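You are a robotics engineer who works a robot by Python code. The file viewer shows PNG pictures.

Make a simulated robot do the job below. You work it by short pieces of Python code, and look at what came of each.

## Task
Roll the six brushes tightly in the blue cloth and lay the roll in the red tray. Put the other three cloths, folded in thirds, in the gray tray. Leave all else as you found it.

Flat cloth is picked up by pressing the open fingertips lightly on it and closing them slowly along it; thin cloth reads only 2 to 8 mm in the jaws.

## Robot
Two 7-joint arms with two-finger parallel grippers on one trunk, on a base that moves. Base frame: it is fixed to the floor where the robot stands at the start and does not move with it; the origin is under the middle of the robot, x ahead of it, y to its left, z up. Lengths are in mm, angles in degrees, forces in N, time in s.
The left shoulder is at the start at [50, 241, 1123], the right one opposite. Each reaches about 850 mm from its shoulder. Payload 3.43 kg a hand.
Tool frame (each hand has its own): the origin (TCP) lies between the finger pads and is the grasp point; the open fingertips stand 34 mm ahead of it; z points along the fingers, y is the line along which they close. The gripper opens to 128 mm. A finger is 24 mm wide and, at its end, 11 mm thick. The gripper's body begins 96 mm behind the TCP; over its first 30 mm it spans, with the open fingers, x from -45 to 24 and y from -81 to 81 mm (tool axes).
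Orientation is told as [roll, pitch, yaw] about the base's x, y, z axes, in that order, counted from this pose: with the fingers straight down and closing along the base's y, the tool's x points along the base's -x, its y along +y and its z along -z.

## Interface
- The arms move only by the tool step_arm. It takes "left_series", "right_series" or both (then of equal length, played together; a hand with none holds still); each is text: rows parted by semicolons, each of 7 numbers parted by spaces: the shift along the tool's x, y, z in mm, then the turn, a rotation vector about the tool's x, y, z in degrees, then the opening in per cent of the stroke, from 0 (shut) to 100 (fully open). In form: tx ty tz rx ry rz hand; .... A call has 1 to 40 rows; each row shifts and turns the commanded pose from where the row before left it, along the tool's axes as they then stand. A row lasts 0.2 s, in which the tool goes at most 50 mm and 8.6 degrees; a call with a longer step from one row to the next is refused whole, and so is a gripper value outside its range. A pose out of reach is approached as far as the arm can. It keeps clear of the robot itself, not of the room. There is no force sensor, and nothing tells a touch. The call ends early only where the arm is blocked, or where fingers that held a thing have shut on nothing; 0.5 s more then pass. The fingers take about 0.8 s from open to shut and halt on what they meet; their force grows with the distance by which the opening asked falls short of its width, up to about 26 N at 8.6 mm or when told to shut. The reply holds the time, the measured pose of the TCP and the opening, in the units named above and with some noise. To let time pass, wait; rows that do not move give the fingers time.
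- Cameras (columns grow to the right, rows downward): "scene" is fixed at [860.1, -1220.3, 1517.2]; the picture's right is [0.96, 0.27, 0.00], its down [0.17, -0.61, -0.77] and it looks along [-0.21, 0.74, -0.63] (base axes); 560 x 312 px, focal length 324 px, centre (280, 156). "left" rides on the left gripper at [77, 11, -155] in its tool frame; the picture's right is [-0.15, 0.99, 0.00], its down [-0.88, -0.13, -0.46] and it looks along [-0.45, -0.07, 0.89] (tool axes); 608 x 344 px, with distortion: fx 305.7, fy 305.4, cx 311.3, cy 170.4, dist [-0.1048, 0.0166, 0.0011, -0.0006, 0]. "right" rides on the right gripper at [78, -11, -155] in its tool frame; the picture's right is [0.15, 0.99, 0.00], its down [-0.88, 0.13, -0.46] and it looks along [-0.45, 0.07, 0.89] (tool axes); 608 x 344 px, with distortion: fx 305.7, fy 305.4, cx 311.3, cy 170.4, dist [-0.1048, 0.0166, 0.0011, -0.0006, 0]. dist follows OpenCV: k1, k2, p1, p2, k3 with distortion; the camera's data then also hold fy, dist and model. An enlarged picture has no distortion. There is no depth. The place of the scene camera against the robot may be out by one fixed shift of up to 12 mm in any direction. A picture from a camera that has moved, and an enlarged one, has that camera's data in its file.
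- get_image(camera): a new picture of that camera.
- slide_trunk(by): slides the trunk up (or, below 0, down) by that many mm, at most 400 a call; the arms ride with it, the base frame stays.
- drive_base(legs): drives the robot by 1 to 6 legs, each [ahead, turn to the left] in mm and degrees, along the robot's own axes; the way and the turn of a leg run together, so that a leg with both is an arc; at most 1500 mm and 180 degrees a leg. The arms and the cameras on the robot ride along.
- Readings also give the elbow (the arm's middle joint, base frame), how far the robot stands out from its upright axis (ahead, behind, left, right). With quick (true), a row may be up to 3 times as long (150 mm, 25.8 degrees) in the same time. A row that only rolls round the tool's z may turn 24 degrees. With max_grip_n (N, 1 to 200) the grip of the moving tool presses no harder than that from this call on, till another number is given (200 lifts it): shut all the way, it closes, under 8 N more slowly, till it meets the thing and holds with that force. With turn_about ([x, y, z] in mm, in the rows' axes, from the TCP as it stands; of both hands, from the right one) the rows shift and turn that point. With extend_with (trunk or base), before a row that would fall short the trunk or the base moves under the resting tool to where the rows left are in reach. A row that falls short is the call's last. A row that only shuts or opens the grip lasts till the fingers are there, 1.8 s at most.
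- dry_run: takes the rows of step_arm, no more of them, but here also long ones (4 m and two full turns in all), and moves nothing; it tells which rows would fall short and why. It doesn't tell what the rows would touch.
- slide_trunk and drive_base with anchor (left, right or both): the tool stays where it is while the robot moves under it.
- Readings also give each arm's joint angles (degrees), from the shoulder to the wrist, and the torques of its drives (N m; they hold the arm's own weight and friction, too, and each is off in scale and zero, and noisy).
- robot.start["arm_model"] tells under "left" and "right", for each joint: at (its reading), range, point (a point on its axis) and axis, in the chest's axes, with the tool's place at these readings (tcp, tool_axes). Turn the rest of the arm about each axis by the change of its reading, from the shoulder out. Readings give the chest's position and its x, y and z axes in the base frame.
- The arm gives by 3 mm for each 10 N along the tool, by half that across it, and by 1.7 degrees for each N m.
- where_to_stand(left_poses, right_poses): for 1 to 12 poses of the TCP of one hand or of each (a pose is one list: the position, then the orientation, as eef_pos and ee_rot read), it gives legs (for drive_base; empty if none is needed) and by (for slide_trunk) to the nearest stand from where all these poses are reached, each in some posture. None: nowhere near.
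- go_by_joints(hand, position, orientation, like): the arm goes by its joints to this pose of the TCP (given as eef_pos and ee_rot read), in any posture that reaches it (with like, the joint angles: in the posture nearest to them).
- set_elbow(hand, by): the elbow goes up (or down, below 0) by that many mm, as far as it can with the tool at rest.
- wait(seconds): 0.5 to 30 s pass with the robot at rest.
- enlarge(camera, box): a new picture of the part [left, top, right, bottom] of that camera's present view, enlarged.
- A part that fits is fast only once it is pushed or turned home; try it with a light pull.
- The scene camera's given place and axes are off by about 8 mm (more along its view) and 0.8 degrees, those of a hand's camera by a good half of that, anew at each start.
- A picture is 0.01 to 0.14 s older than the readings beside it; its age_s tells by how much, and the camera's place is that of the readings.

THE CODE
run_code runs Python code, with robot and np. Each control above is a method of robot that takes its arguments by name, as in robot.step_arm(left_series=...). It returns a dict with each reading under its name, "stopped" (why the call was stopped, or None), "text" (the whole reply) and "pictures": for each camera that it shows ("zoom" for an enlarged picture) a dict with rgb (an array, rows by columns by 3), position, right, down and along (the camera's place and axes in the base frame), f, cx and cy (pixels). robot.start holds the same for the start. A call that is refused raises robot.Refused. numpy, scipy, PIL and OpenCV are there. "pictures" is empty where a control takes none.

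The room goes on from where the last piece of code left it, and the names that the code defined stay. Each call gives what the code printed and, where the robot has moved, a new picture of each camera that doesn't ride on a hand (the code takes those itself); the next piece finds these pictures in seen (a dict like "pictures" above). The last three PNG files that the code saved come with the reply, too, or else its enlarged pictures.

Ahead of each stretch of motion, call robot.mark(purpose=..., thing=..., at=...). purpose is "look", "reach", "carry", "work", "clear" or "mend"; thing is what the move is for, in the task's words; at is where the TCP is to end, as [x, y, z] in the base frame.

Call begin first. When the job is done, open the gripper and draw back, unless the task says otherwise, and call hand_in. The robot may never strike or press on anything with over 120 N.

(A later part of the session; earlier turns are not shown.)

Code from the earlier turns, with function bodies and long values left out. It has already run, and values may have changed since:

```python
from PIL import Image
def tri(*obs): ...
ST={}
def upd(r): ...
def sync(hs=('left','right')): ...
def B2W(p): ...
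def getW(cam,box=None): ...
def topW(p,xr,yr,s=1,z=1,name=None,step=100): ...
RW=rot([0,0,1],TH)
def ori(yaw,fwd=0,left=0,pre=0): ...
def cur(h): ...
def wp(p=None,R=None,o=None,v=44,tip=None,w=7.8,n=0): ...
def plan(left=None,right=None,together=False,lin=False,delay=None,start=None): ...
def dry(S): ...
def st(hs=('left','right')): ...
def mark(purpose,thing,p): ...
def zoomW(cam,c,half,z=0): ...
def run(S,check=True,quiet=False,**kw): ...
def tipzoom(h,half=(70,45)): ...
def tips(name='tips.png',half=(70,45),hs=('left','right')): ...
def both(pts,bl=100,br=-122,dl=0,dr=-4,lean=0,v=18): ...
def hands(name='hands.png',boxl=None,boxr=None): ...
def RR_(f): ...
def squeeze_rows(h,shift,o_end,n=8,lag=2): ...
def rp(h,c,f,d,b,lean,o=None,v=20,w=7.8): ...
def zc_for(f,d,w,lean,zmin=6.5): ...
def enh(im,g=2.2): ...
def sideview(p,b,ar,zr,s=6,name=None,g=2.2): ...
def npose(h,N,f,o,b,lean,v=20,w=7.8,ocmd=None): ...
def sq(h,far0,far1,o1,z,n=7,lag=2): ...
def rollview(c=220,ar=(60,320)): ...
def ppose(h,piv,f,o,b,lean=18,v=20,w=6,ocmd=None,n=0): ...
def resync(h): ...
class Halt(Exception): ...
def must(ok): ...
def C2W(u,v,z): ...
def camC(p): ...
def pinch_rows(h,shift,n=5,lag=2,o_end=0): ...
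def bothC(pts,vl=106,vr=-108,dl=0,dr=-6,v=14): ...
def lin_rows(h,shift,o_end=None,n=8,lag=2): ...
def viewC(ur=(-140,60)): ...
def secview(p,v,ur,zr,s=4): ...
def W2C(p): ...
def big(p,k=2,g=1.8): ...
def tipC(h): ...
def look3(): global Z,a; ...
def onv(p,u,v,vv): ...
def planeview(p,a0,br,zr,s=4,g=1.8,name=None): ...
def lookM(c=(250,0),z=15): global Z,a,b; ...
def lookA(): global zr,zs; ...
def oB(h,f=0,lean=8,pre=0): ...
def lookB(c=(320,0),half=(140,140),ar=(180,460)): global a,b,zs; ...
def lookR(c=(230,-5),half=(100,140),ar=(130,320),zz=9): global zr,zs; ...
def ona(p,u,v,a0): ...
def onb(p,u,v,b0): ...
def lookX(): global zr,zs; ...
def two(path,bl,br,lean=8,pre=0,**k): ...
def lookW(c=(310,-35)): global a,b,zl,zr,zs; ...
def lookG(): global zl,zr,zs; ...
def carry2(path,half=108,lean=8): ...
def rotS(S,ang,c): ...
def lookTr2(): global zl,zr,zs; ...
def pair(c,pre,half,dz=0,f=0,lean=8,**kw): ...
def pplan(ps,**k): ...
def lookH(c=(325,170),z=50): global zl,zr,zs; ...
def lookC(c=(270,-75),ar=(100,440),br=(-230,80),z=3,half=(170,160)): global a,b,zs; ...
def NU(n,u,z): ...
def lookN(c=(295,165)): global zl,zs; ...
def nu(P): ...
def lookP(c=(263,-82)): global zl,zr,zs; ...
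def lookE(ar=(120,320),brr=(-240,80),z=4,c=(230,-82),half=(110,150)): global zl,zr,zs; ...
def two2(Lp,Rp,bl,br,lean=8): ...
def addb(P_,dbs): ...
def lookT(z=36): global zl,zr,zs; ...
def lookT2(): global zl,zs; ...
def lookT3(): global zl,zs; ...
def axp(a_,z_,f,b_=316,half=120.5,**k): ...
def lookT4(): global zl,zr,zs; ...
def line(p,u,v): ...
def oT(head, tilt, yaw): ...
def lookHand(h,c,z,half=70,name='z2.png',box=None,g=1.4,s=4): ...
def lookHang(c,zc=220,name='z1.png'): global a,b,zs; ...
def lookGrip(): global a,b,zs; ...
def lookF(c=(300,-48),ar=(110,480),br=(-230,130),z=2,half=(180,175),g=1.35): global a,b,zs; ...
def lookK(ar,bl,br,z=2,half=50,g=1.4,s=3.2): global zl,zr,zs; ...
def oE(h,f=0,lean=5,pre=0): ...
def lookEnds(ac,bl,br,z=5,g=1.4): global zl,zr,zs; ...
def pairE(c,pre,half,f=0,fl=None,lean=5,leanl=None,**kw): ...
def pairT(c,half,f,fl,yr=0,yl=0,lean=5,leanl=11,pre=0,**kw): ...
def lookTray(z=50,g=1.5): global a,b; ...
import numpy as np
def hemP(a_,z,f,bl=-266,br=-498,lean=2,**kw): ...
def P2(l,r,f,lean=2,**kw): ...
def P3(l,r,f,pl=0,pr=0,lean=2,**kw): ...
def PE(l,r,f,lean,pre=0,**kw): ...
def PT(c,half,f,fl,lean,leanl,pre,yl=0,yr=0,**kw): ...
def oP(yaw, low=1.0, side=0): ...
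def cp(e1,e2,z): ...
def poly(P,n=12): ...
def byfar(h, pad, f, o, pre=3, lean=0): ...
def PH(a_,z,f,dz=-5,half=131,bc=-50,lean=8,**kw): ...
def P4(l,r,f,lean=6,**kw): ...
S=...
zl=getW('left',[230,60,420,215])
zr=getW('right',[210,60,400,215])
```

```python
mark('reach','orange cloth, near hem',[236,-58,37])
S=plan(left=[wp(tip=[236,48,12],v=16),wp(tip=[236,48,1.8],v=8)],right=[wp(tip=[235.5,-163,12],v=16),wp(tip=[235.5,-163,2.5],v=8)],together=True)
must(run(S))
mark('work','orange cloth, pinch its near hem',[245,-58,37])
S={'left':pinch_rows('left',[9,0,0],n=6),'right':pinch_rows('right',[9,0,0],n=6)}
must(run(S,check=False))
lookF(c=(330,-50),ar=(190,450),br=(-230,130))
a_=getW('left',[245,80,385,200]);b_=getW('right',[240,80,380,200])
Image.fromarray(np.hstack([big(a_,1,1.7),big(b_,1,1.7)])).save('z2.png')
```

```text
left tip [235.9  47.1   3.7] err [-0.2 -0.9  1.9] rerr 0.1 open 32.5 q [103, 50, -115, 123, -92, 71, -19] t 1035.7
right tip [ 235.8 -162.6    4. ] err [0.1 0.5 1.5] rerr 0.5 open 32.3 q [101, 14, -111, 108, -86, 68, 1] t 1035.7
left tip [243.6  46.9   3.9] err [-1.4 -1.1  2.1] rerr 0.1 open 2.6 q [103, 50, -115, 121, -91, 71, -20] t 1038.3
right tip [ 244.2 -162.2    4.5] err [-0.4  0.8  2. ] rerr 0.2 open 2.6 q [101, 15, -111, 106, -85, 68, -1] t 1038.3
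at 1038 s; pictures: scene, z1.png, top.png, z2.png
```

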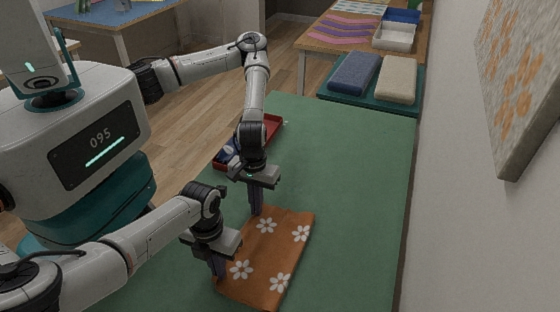

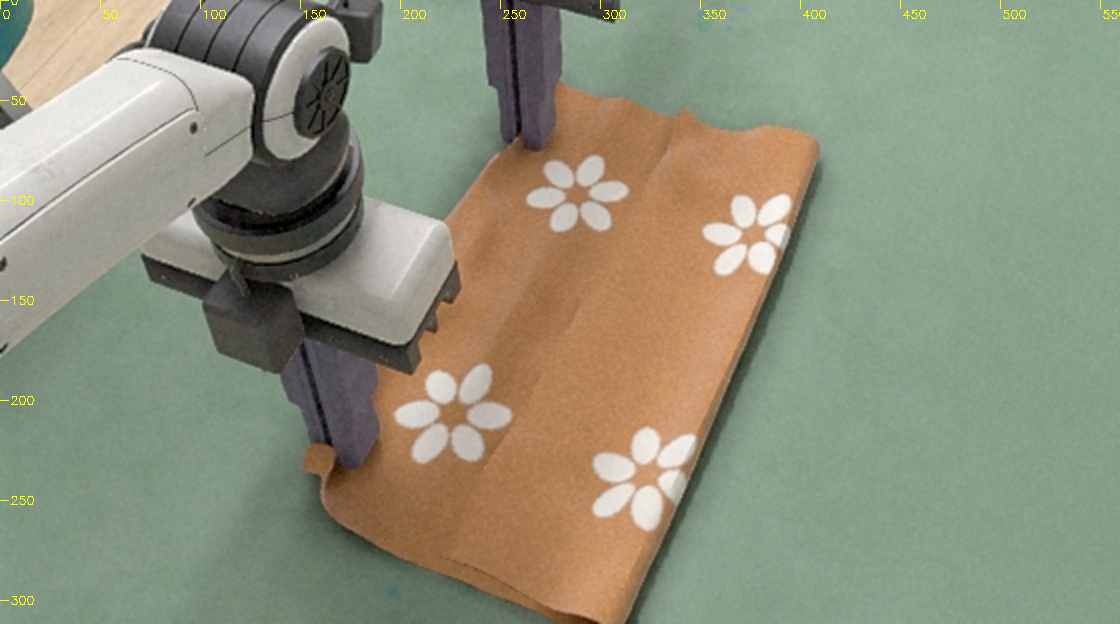

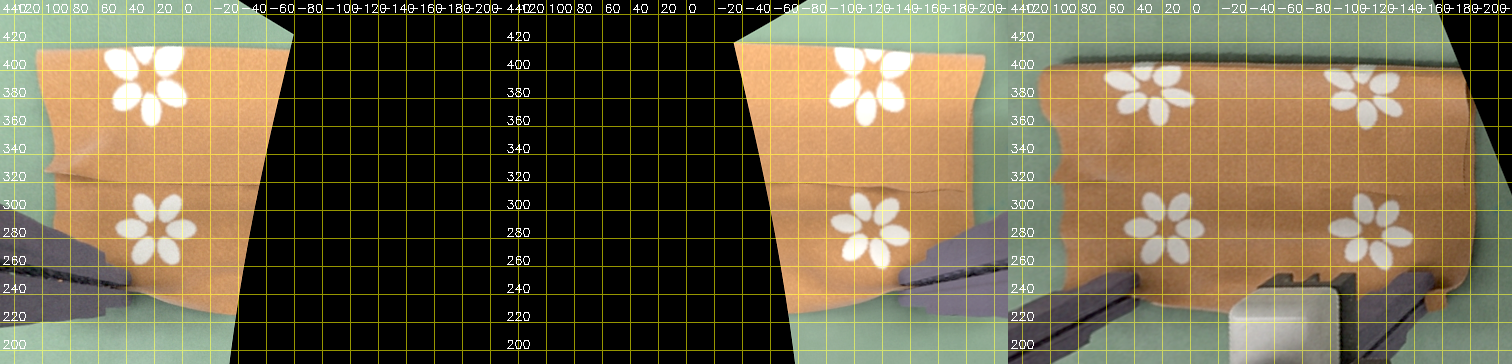

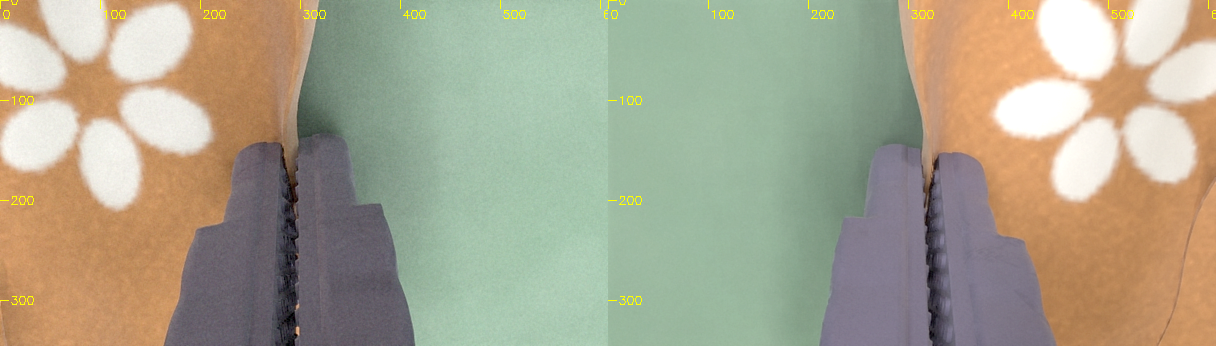

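```python
mark('work','orange cloth, fold the near third',[383,-57,52])
def P5(l,r,f,**kw): return wp(tip=[l[0],48.5,l[1]],R=oB('left',f=f,lean=2,pre=-1),**kw),wp(tip=[r[0],-161.5,r[1]],R=oB('right',f=f,lean=2,pre=-1),**kw)
S=pplan([P5((251,34),(250,34),-2,v=16),P5((284,59),(281,57),-9,v=22),P5((327,59),(321,56),-17,v=22),P5((360,40),(353,38),-22,v=18),P5((373,22),(366,22),-24,v=12)])
print(dry(S))
must(run(S))
lookF(c=(350,-50),ar=(250,450),br=(-230,130),z=5)
```

```text
every row is in reach
left tip [372.8  48.3  22.2] err [-0.3 -0.2  0.3] rerr 0.3 open 2.6 q [92, 18, -109, 47, -64, 98, -64] t 1041.1
right tip [ 366.5 -160.7   21.7] err [ 0.4  0.9 -0.2] rerr 0.3 open 2.6 q [87, -12, -104, 20, -64, 102, -57] t 1041.1
at 1041 s; pictures: scene, hands.png, z1.png, top.png
```

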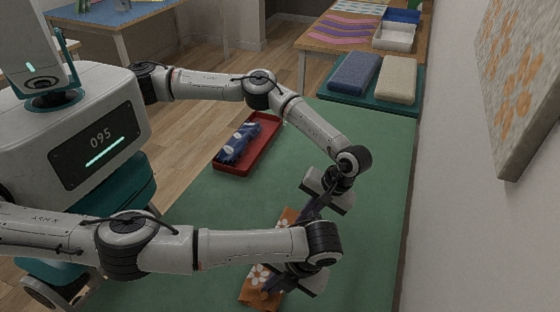

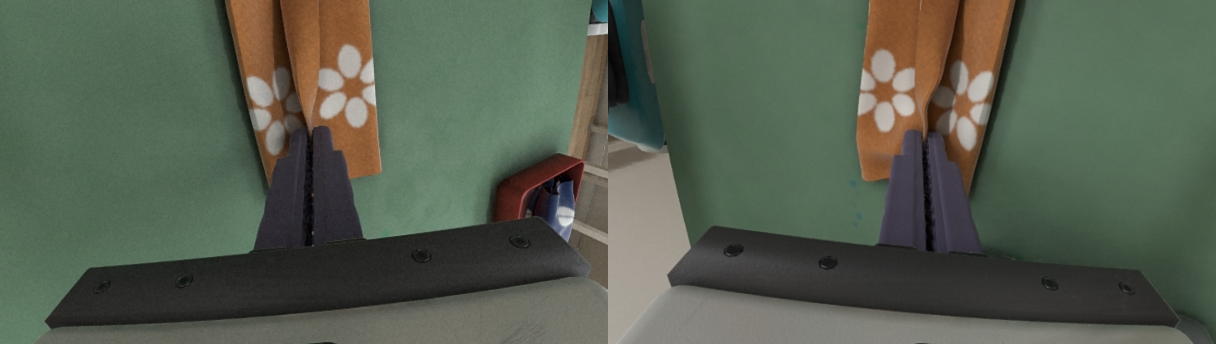

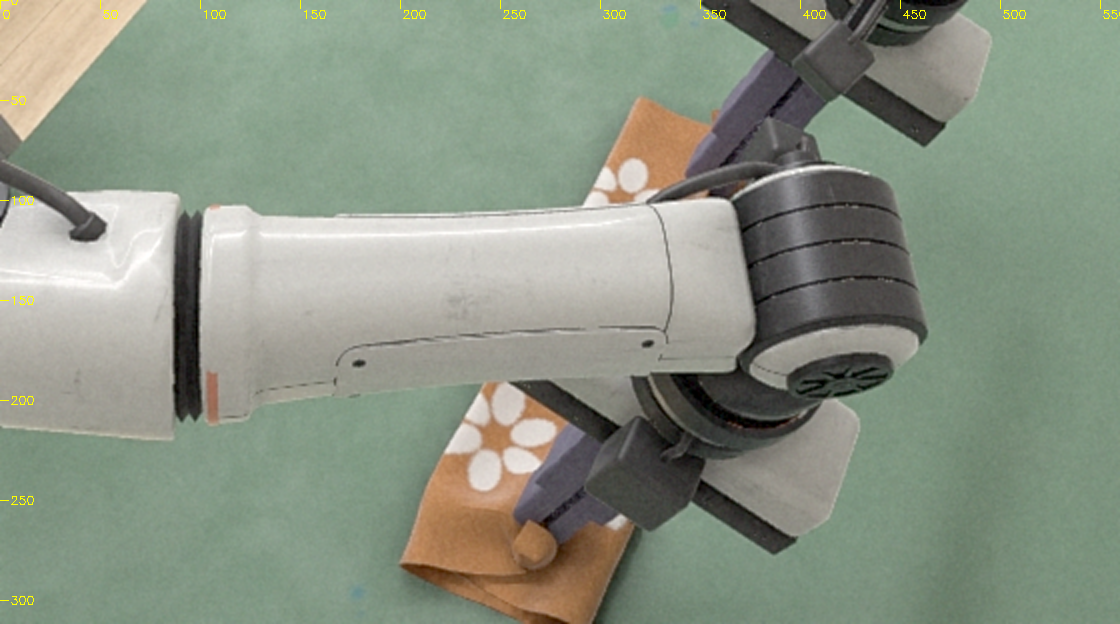

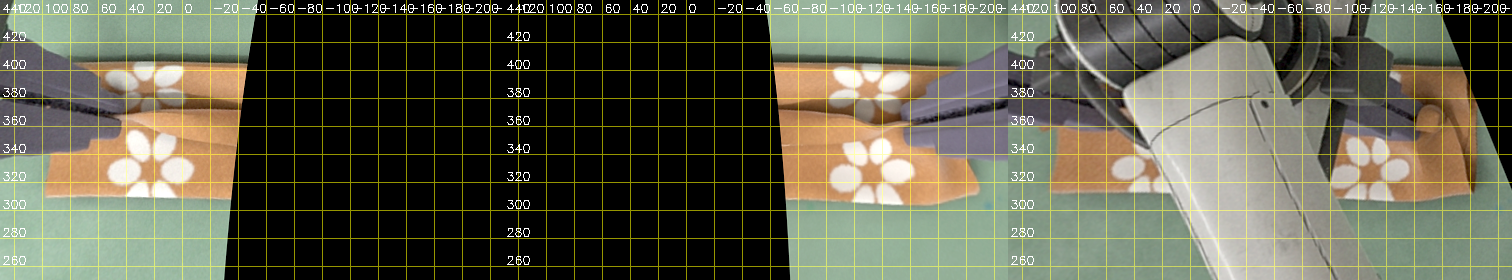

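```python
mark('clear','orange cloth',[400,-57,85])
S={'left':lin_rows('left',[-4,0,5],28,n=4,lag=1),'right':lin_rows('right',[-4,0,5],28,n=4,lag=1)}
must(run(S,check=False,quiet=True))
S=pplan([P5((384,20),(377,20),-12,v=8,w=4),P5((412,18),(406,18),-4,v=12),P5((424,22),(419,22),0,v=12),(wp(tip=[400,52,62],R=ori(60,fwd=4,left=-8),o=10,v=24),wp(tip=[395,-165,62],R=ori(-60,fwd=4,left=8),o=10,v=24))])
print(dry(S))
must(run(S))
lookF(c=(360,-55),ar=(270,450),br=(-230,130),z=5,half=(90,175))
```

```text
every row is in reach
left tip [400.2  51.4  62.3] err [ 0.2 -0.6  0.3] rerr 0.0 open 9.9 q [102, 41, -107, 87, -77, 73, -77] t 1045.9
right tip [ 395.8 -165.    61.9] err [ 0.6  0.  -0.1] rerr 0.5 open 10.1 q [100, 15, -104, 77, -78, 72, -60] t 1045.9
at 1046 s; pictures: scene, hands.png, z1.png, top.png
```

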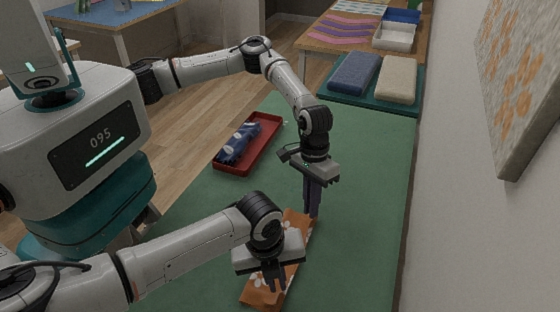

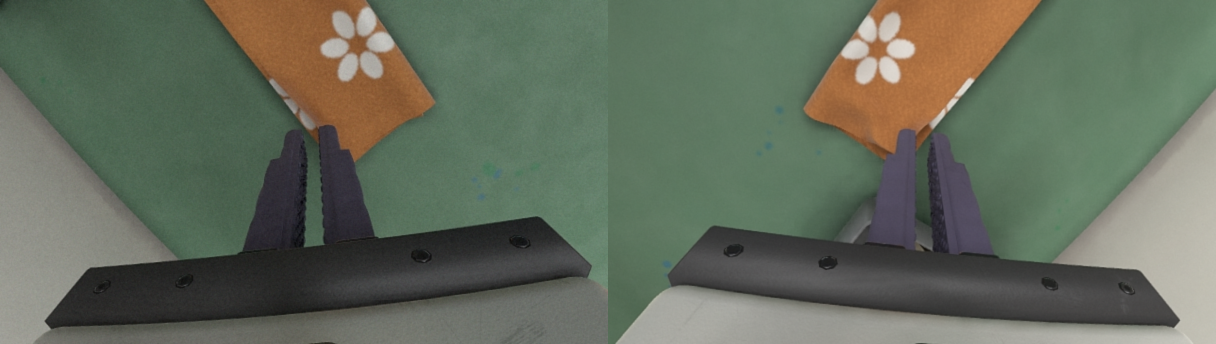

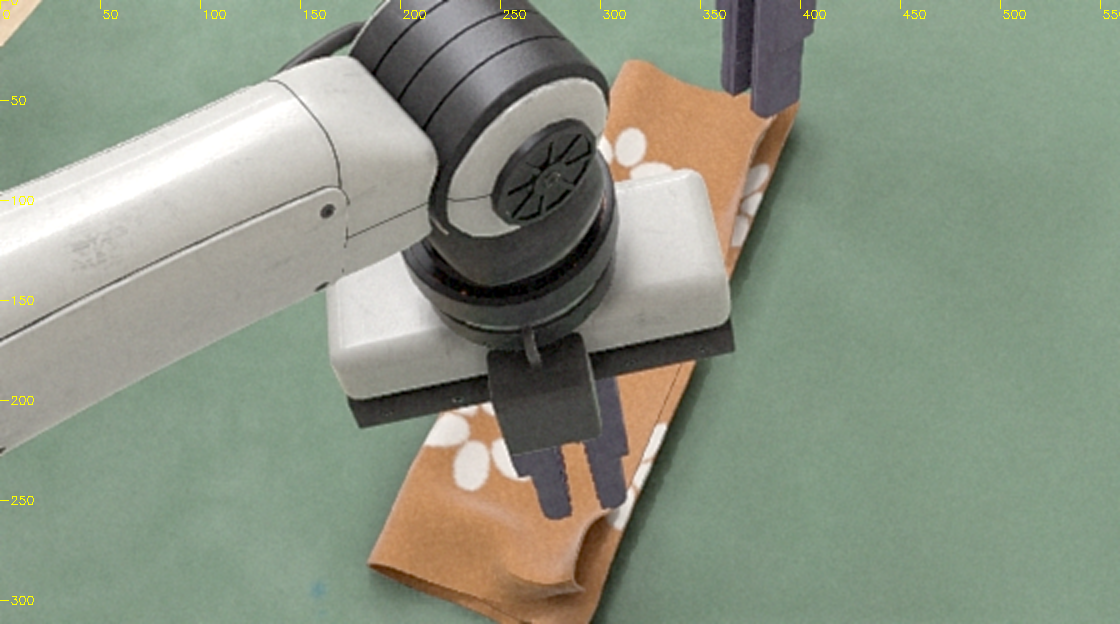

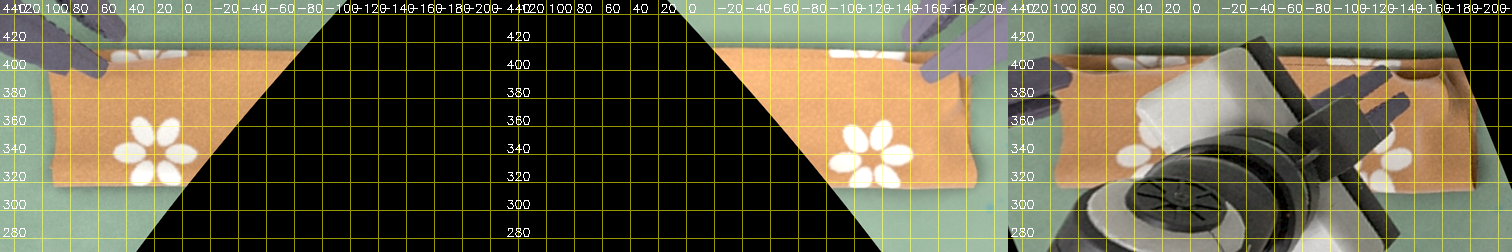

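```python
mark('work','orange cloth, smooth the top hem',[365,-55,75])
S=pplan([PE([394,22,42],[392,-128,42],8,15,0,o=0,v=24),PE([398,22,13],[397,-130,13.5],8,16,0,v=14),PE([398,55,12],[397,-165,12.5],8,16,0,v=14),PE([398,98,12],[397,-210,12.5],8,15,0,v=14),PE([388,104,30],[387,-216,30],5,10,0,v=20),PE([365,76,40],[364,-187,40],0,3.6,0,o=42,v=20)])
print(dry(S))
must(run(S))
lookEnds(365,76,-187,z=3)
zs=zoomW('scene',(365,-55),(70,175),10);Image.fromarray(big(zs,2,1.6)).save('z1.png')
```

```text
every row is in reach
left tip [364.8  76.3  40.8] err [-0.2  0.1  0.8] rerr 0.2 open 42.2 q [100, 44, -106, 91, -81, 78, -134] t 1050.4
right tip [ 364.1 -186.8   39.9] err [ 0.1  0.3 -0.1] rerr 0.1 open 41.6 q [98, 16, -104, 81, -79, 77, -117] t 1050.4
at 1050 s; pictures: scene, hands.png, top.png, z1.png
```

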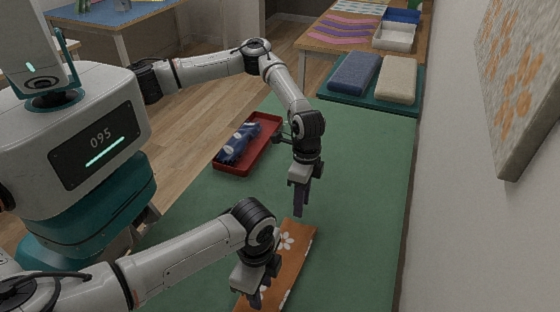

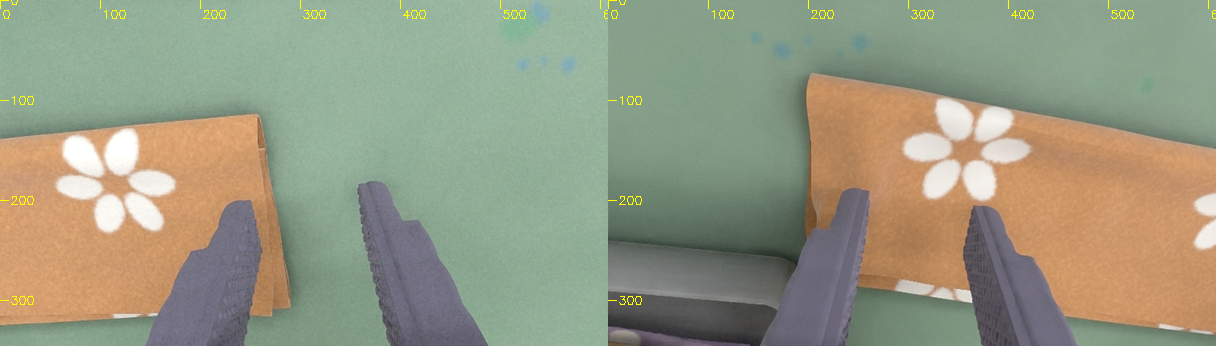

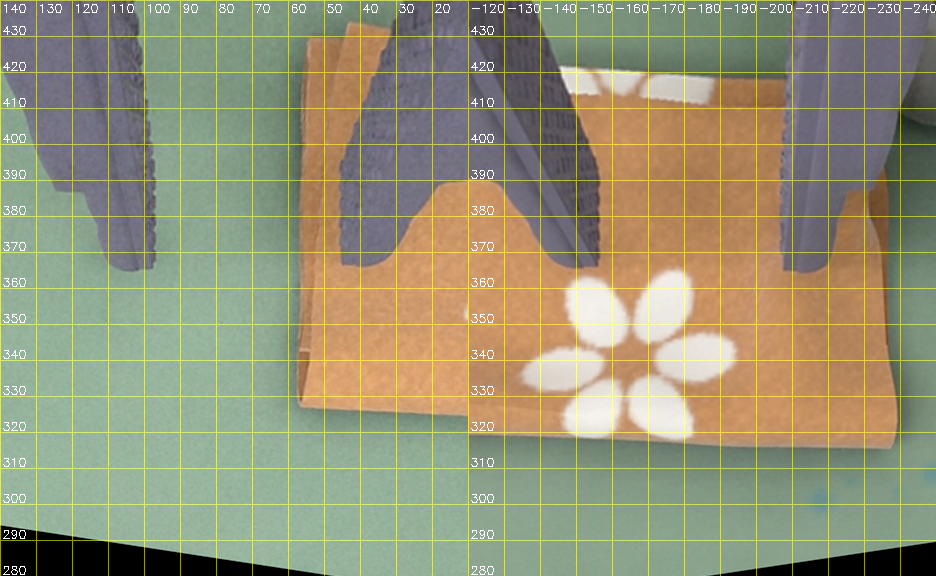

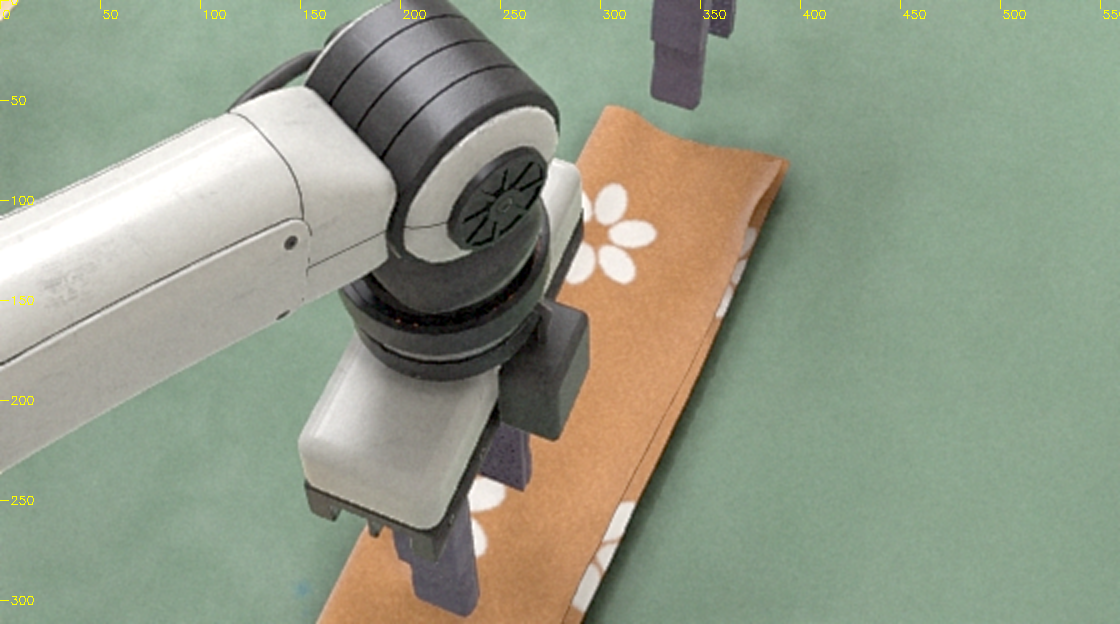

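```python
mark('reach','orange cloth, both short ends',[371,-90,38])
S=plan(left=[wp(tip=[375,42,26],R=oE('left',lean=3.6,pre=-1),v=20),wp(tip=[376,38.3,12],v=10),wp(tip=[376,38.3,2.8],v=6)],right=[wp(tip=[363,-218,30],R=oE('right',lean=3.6,pre=-1),v=20),wp(tip=[363,-218.5,12],v=10),wp(tip=[363,-218.5,3.4],v=6)],together=True)
must(run(S))
lookEnds(370,38,-218,z=2)
```

```text
left tip [375.4  38.3   4.2] err [-0.5 -0.1  1.4] rerr 0.2 open 42.2 q [95, 37, -106, 87, -83, 74, -133] t 1051.9
right tip [ 363.  -218.1    5.1] err [-0.1  0.4  1.7] rerr 0.2 open 41.6 q [95, 21, -106, 84, -82, 73, -118] t 1051.9
at 1052 s; pictures: scene, hands.png, top.png
```

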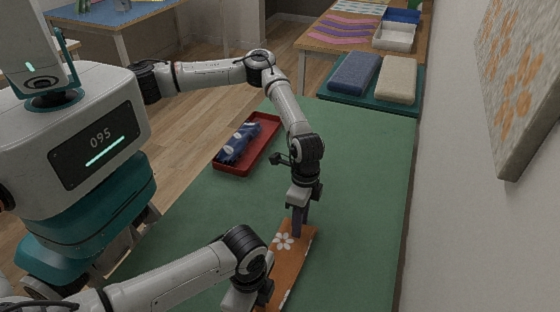

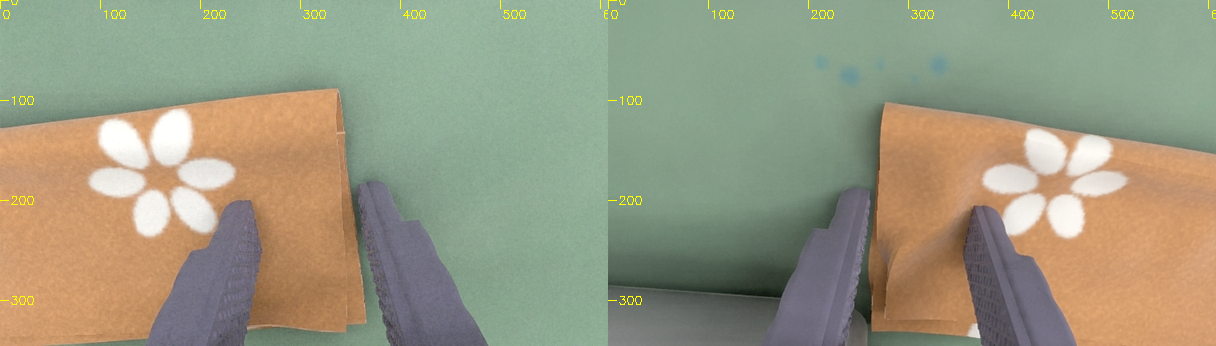

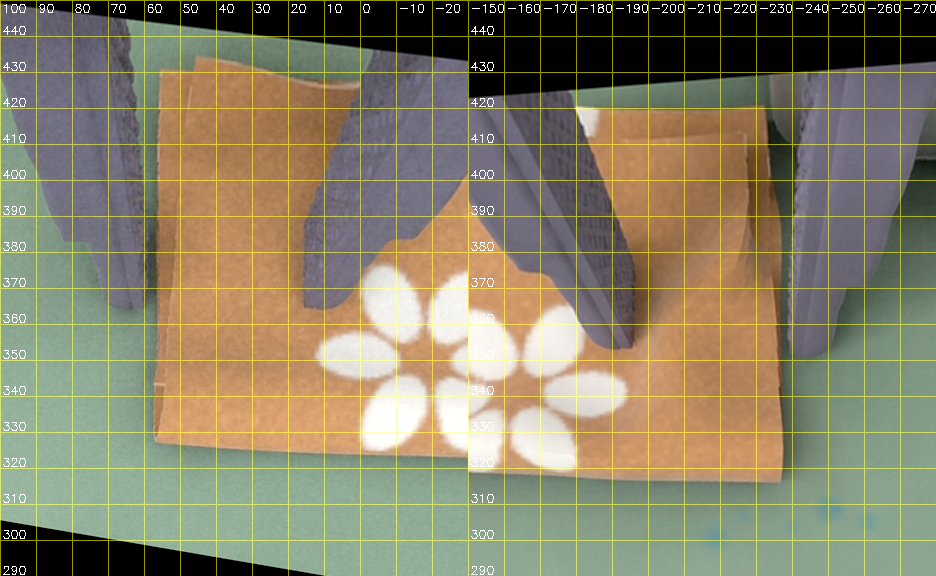

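```python
mark('work','orange cloth, pinch both ends',[370,-90,38])
S={};n=9
for h,sg in(('left',-1),('right',1)):
    p,R,o=cur(h);tip0=p+R[:,2]*34;S[h]=[]
    for i in range(1,n+3):
        s=min(1,i/n);s2=np.clip((i-2.5)/(n-1),0,1);Rn=oE(h,lean=3.6+2.6*s2,pre=-1)
        t=tip0+np.array([0,sg*15,-0.4])*s2
        S[h].append((t-Rn[:,2]*34,Rn,o*(1-s)))
must(run(S,check=False))
zl=getW('left',[200,50,400,210]);zr=getW('right',[220,50,420,210])
Image.fromarray(big(zl,2,1.6)).save('z1.png');Image.fromarray(big(zr,2,1.6)).save('z2.png')
a,b=hands()
```

```text
left tip [375.3  24.3   4.8] err [-0.8  1.   2.4] rerr 0.2 open 6.2 q [95, 37, -107, 87, -81, 72, -133] t 1054.9
right tip [ 363.9 -204.1    5.2] err [ 0.8 -0.7  2.2] rerr 0.2 open 8.2 q [95, 21, -106, 84, -81, 71, -118] t 1054.9
at 1055 s; pictures: scene, z1.png, z2.png, hands.png
```

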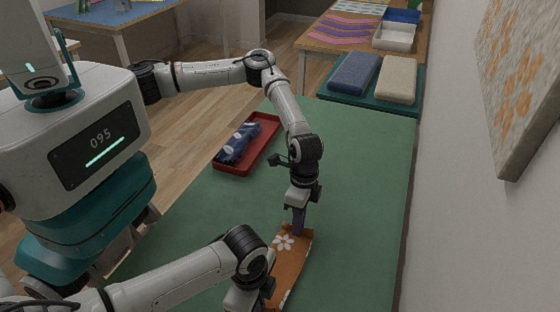

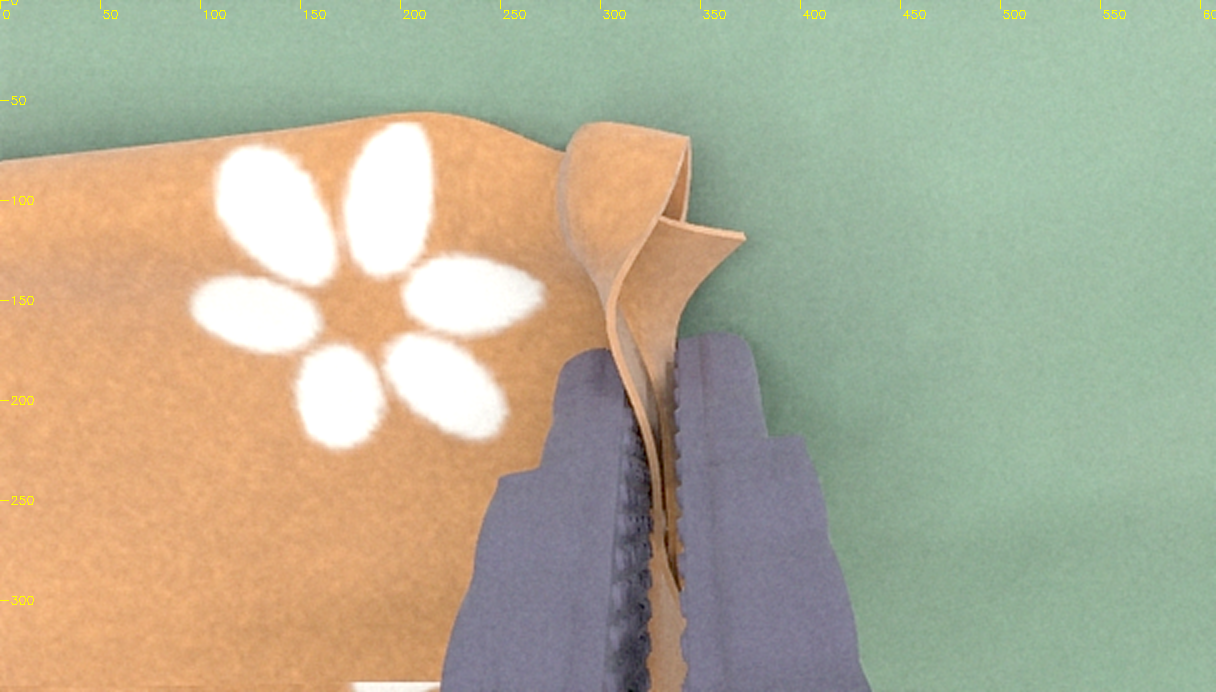

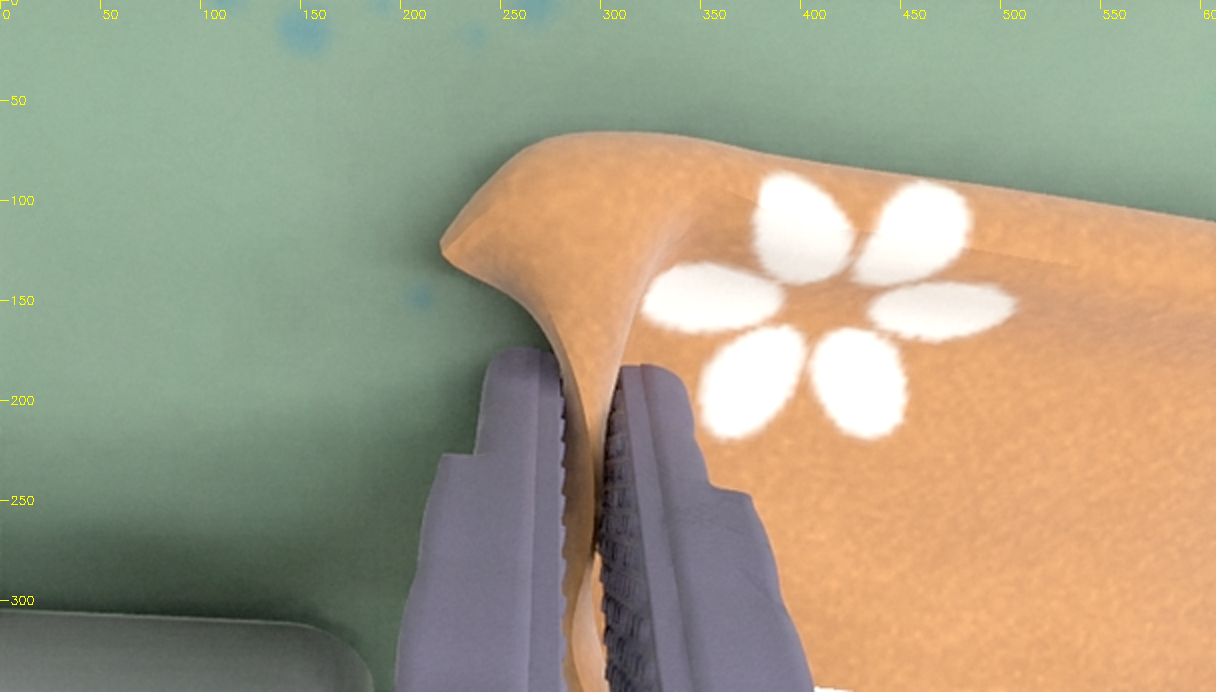

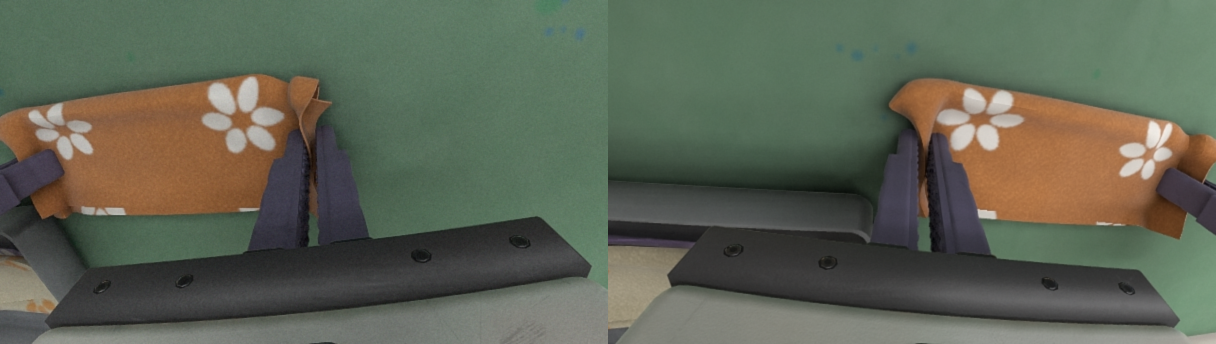

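```python
mark('carry','orange cloth folded in thirds, into the gray tray',[380,-276,158])
S=pplan([PT([366,-88,40],114,0,0,6,6.2,-2.9,yl=2,yr=2,v=14),PT([380,-105,100],114,3,3,5,7,0,v=30),PT([425,-150,126],114,8,7,3,9,5,yl=-1,yr=-3,v=30)])
print(dry(S))
must(run(S))
a,b=hands('z1.png')
if min(ST['left_opening'],ST['right_opening'])>2.9:
    r=upd(robot.drive_base(legs=[[-22,-13]]));print(r['stopped']);sync();st()
    print(B2W(ST['chest position']),np.degrees(np.arctan2(*(RW.T@np.array(ST['chest axes'][0]))[[1,0]])))
    a,b=hands()
```

```text
every row is in reach
left tip [415.  -36.9 127.1] err [-0.1 -0.4  1.1] rerr 0.1 open 4.0 q [105, 30, -100, 84, -78, 77, -124] t 1057.2
right tip [ 435.9 -264.   126.1] err [ 1.1 -0.3  0.1] rerr 0.3 open 7.7 q [105, 24, -101, 76, -80, 81, -132] t 1057.2
None
left tip [ 404.7 -161.5  126.7] err [0. 0. 0.] rerr 0.0 open 4.0 q [105, 30, -100, 84, -78, 77, -124] t 1058.8
right tip [ 373.5 -387.1  125.8] err [0. 0. 0.] rerr 0.0 open 7.7 q [105, 24, -101, 76, -80, 81, -131] t 1058.8
[-160.61309428 -147.89915021  323.9       ] -12.850298611898003
at 1059 s; pictures: scene, z1.png, hands.png
```

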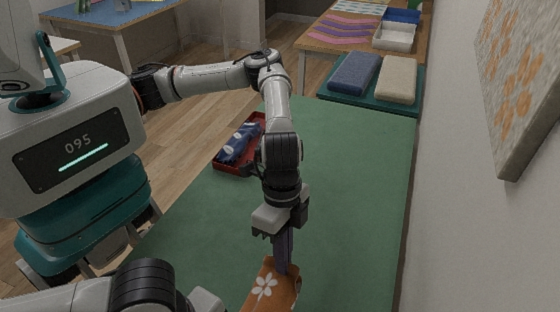

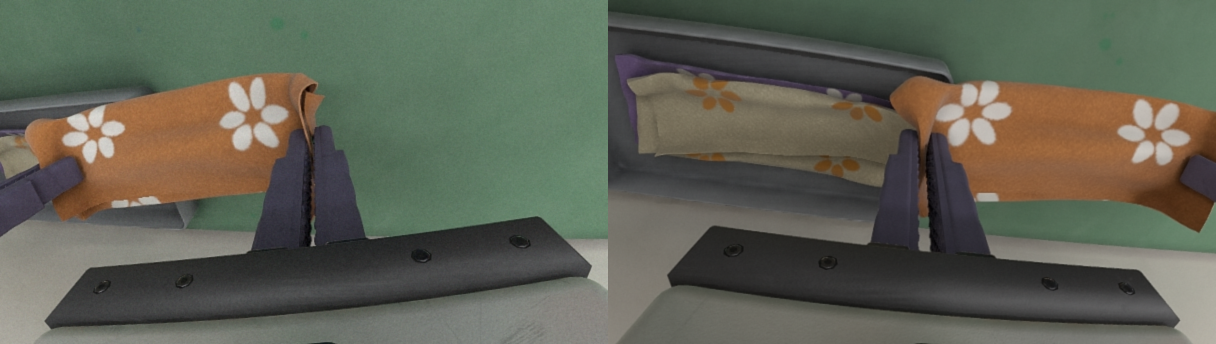

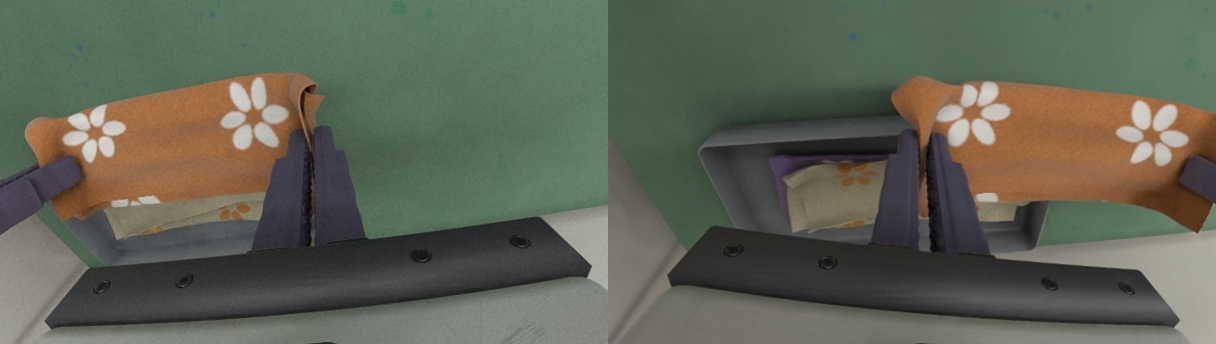

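```python
mark('carry','orange cloth folded in thirds, into the gray tray',[485,-408,135])
S=pplan([PT([455,-365,122],114,16,14,0,10,-3,yl=-1,yr=-3,v=30),PT([497,-408,100],114,22,19,-1,10,0,yl=-1,yr=-3,v=24)])
print(dry(S))
must(run(S))
lookTray(50)
```

```text
every row is in reach
left tip [ 496.7 -293.6   99.5] err [-0.3  0.5 -0.6] rerr 0.2 open 4.0 q [98, 2, -102, 50, -87, 68, -121] t 1060.8
right tip [ 496.5 -521.5   99.9] err [-0.5  0.4 -0.1] rerr 0.2 open 7.7 q [96, 22, -99, 47, -86, 68, -165] t 1060.8
at 1061 s; pictures: scene, hands.png, top.png
```

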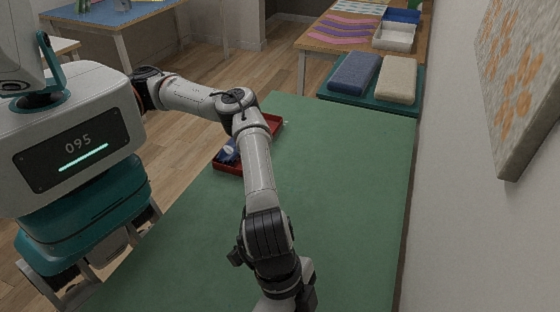

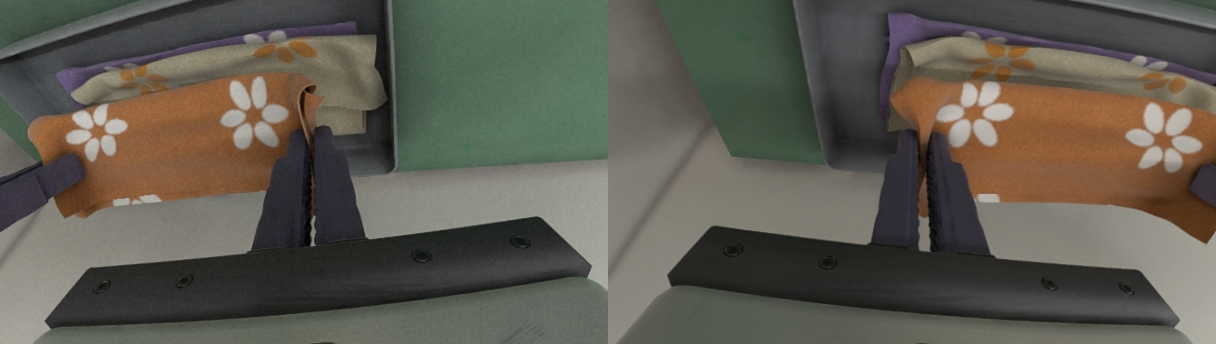

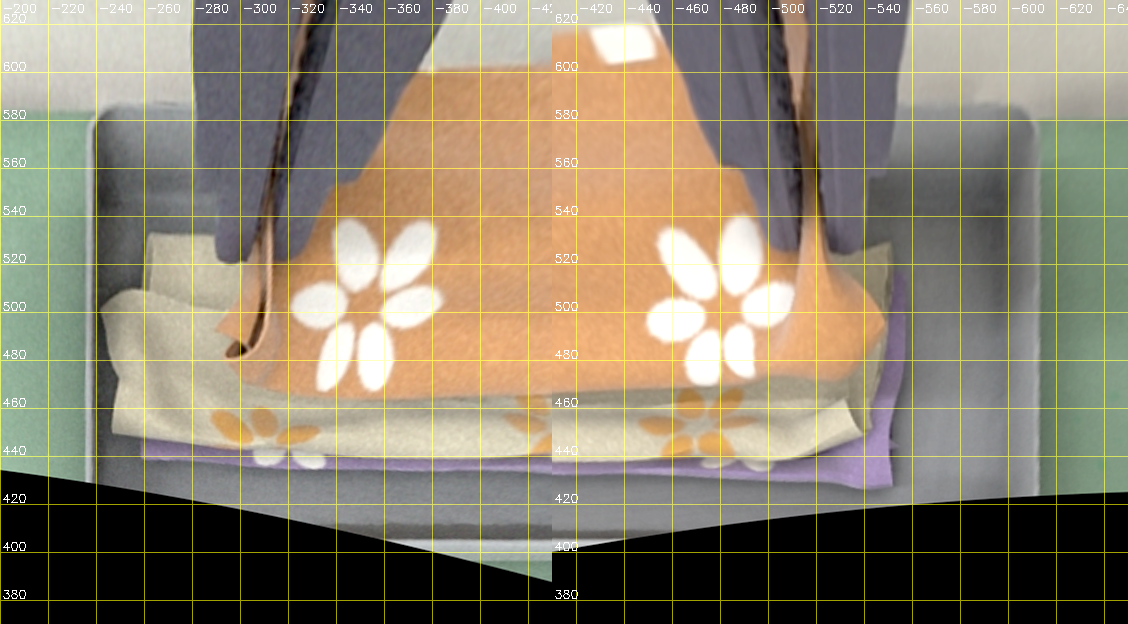

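```python
mark('carry','orange cloth folded in thirds, into the gray tray',[487,-410,68])
e=PT([500,-410,36],114,22,19,-1,8,0,yl=-1,yr=-3,v=14)
e[0]['tip'][2]=35;e[1]['tip'][2]=39
must(run(pplan([e])))
mark('clear','orange cloth',[470,-410,130])
S={'left':lin_rows('left',[0,11,3],44,n=5,lag=1),'right':lin_rows('right',[0,-16,2],52,n=5,lag=1)}
must(run(S,check=False,quiet=True))
S=plan(left=[wp(tip=[494,-280,70],v=14),wp(tip=[484,-274,100],v=20)],right=[wp(tip=[494,-548,72],v=14),wp(tip=[484,-558,100],v=20)],together=True)
must(run(S))
lookTray(25)
zl=getW('left',[0,0,400,210]);zr=getW('right',[240,0,608,210])
Image.fromarray(big(zl,2,1.5)).save('z1.png');Image.fromarray(big(zr,2,1.5)).save('z2.png')
```

```text
left tip [ 500.1 -295.5   35.1] err [0.  0.4 0.1] rerr 0.3 open 4.0 q [92, -1, -105, 45, -90, 64, -120] t 1062.5
right tip [ 499.7 -524.1   39.7] err [-0.3 -0.1  0.7] rerr 0.0 open 7.7 q [90, 21, -100, 45, -88, 62, -165] t 1062.5
left tip [ 483.9 -274.    99.9] err [-0.2 -0.1 -0.1] rerr 0.2 open 44.0 q [100, 6, -103, 58, -89, 70, -116] t 1070.4
right tip [ 483.9 -558.6  100.3] err [-0.1 -0.6  0.3] rerr 0.1 open 51.8 q [96, 27, -98, 49, -87, 68, -168] t 1070.4
at 1070 s; pictures: scene, top.png, z1.png, z2.png
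```

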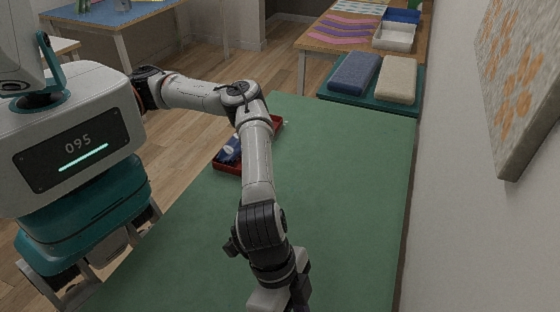

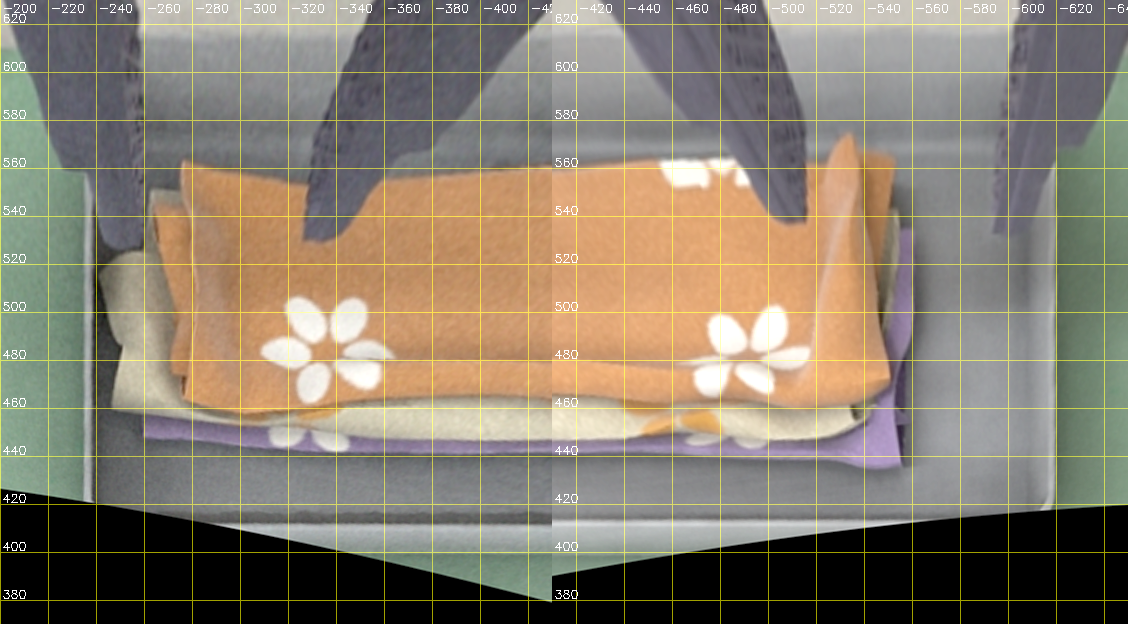

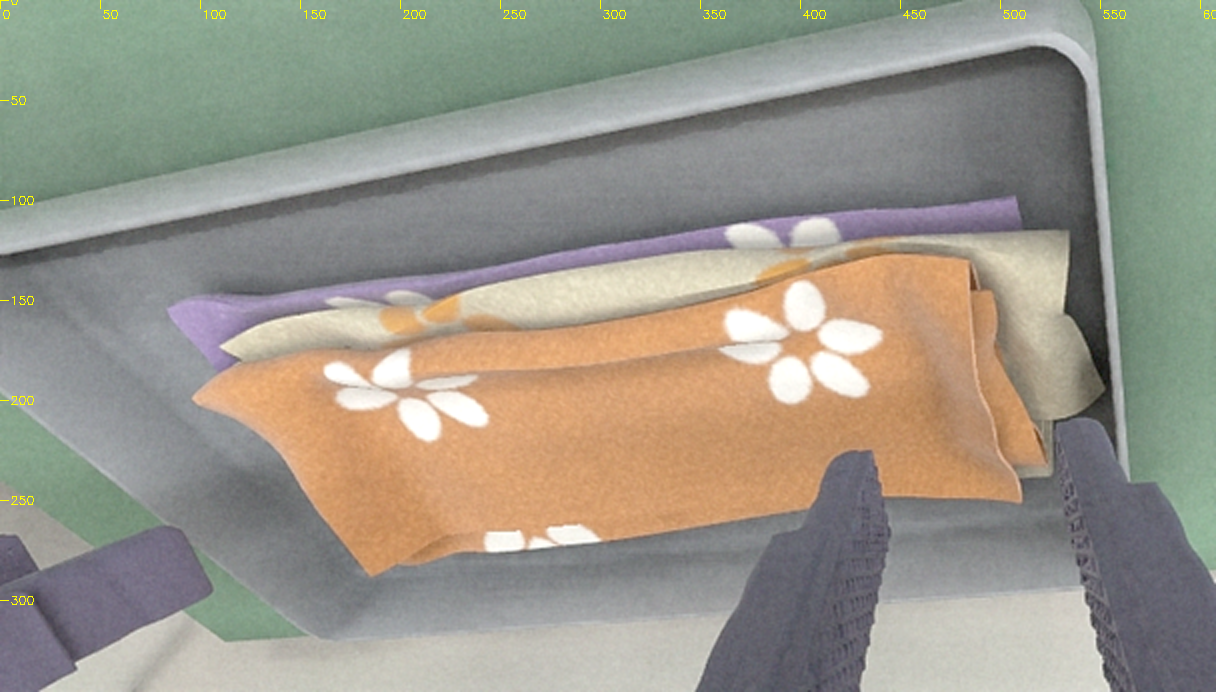

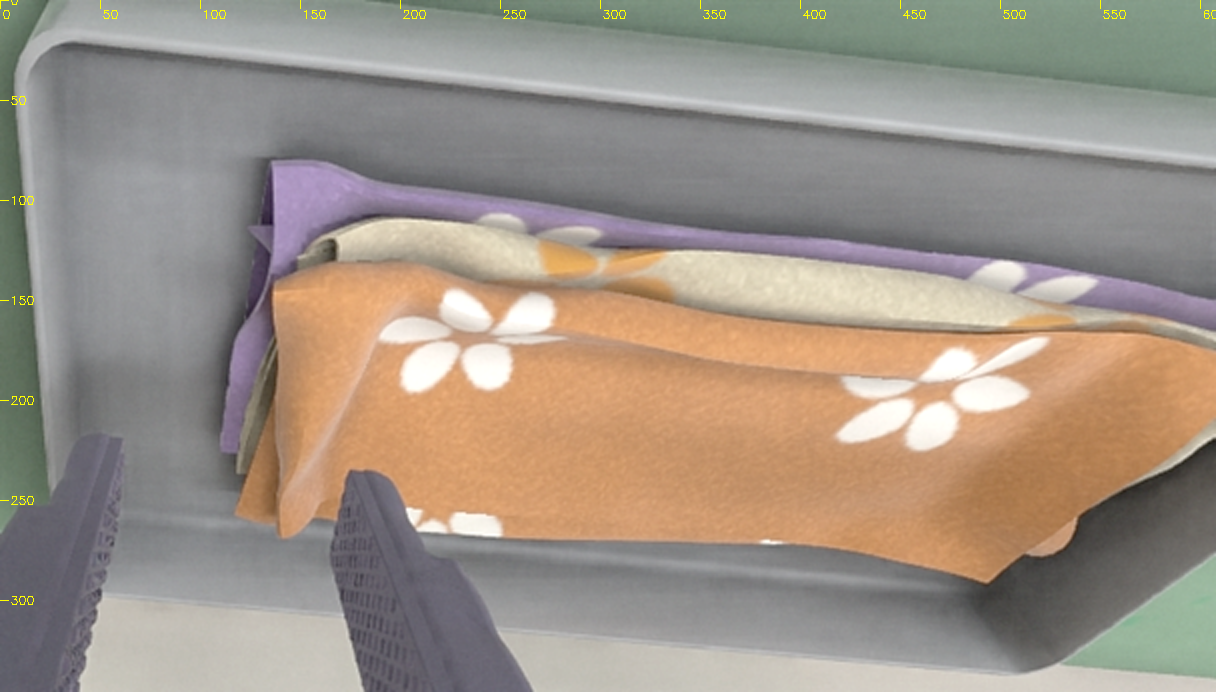

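```python
pts=[('top far R',(186,288),(143,268)),('near R',(97,199),(137,144)),('top far L',(510,251),(494,291)),('flower R',(201,192),(230,170)),('flower L',(399,174),(469,192)),('far petal',(252,271),(238,262)),('beige near R',(111,174),(168,120)),('purple near R',(85,155),(136,80))]
for nm,ul,ur in pts: print(nm,tri((zl,*ul),(zr,*ur)))
zr2=getW('right',[290,50,400,180]);Image.fromarray(big(zr2,2,1.7)).save('z2.png')
zl2=getW('left',[270,60,380,180]);Image.fromarray(big(zl2,2,1.7)).save('z1.png')
```

```text
top far R (array([ 544.2, -536.4,   53. ]), [0.1, 0.1])
near R (array([ 463.5, -550.9,   39.2]), [0.0, 0.0])
top far L (array([ 558.5, -275.2,   30.8]), [0.1, 0.1])
flower R (array([ 482.9, -491.7,   20.6]), [2.5, 2.5])
flower L (array([ 487.6, -339.9,   18.7]), [1.4, 1.4])
far petal (array([ 538.3, -474.3,   46.2]), [0.5, 0.5])
beige near R (array([ 452.8, -535.6,   29.2]), [0.7, 0.7])
purple near R (array([ 439.9, -554.7,   18.3]), [0.7, 0.7])
at 1070 s; pictures: z2.png, z1.png
```

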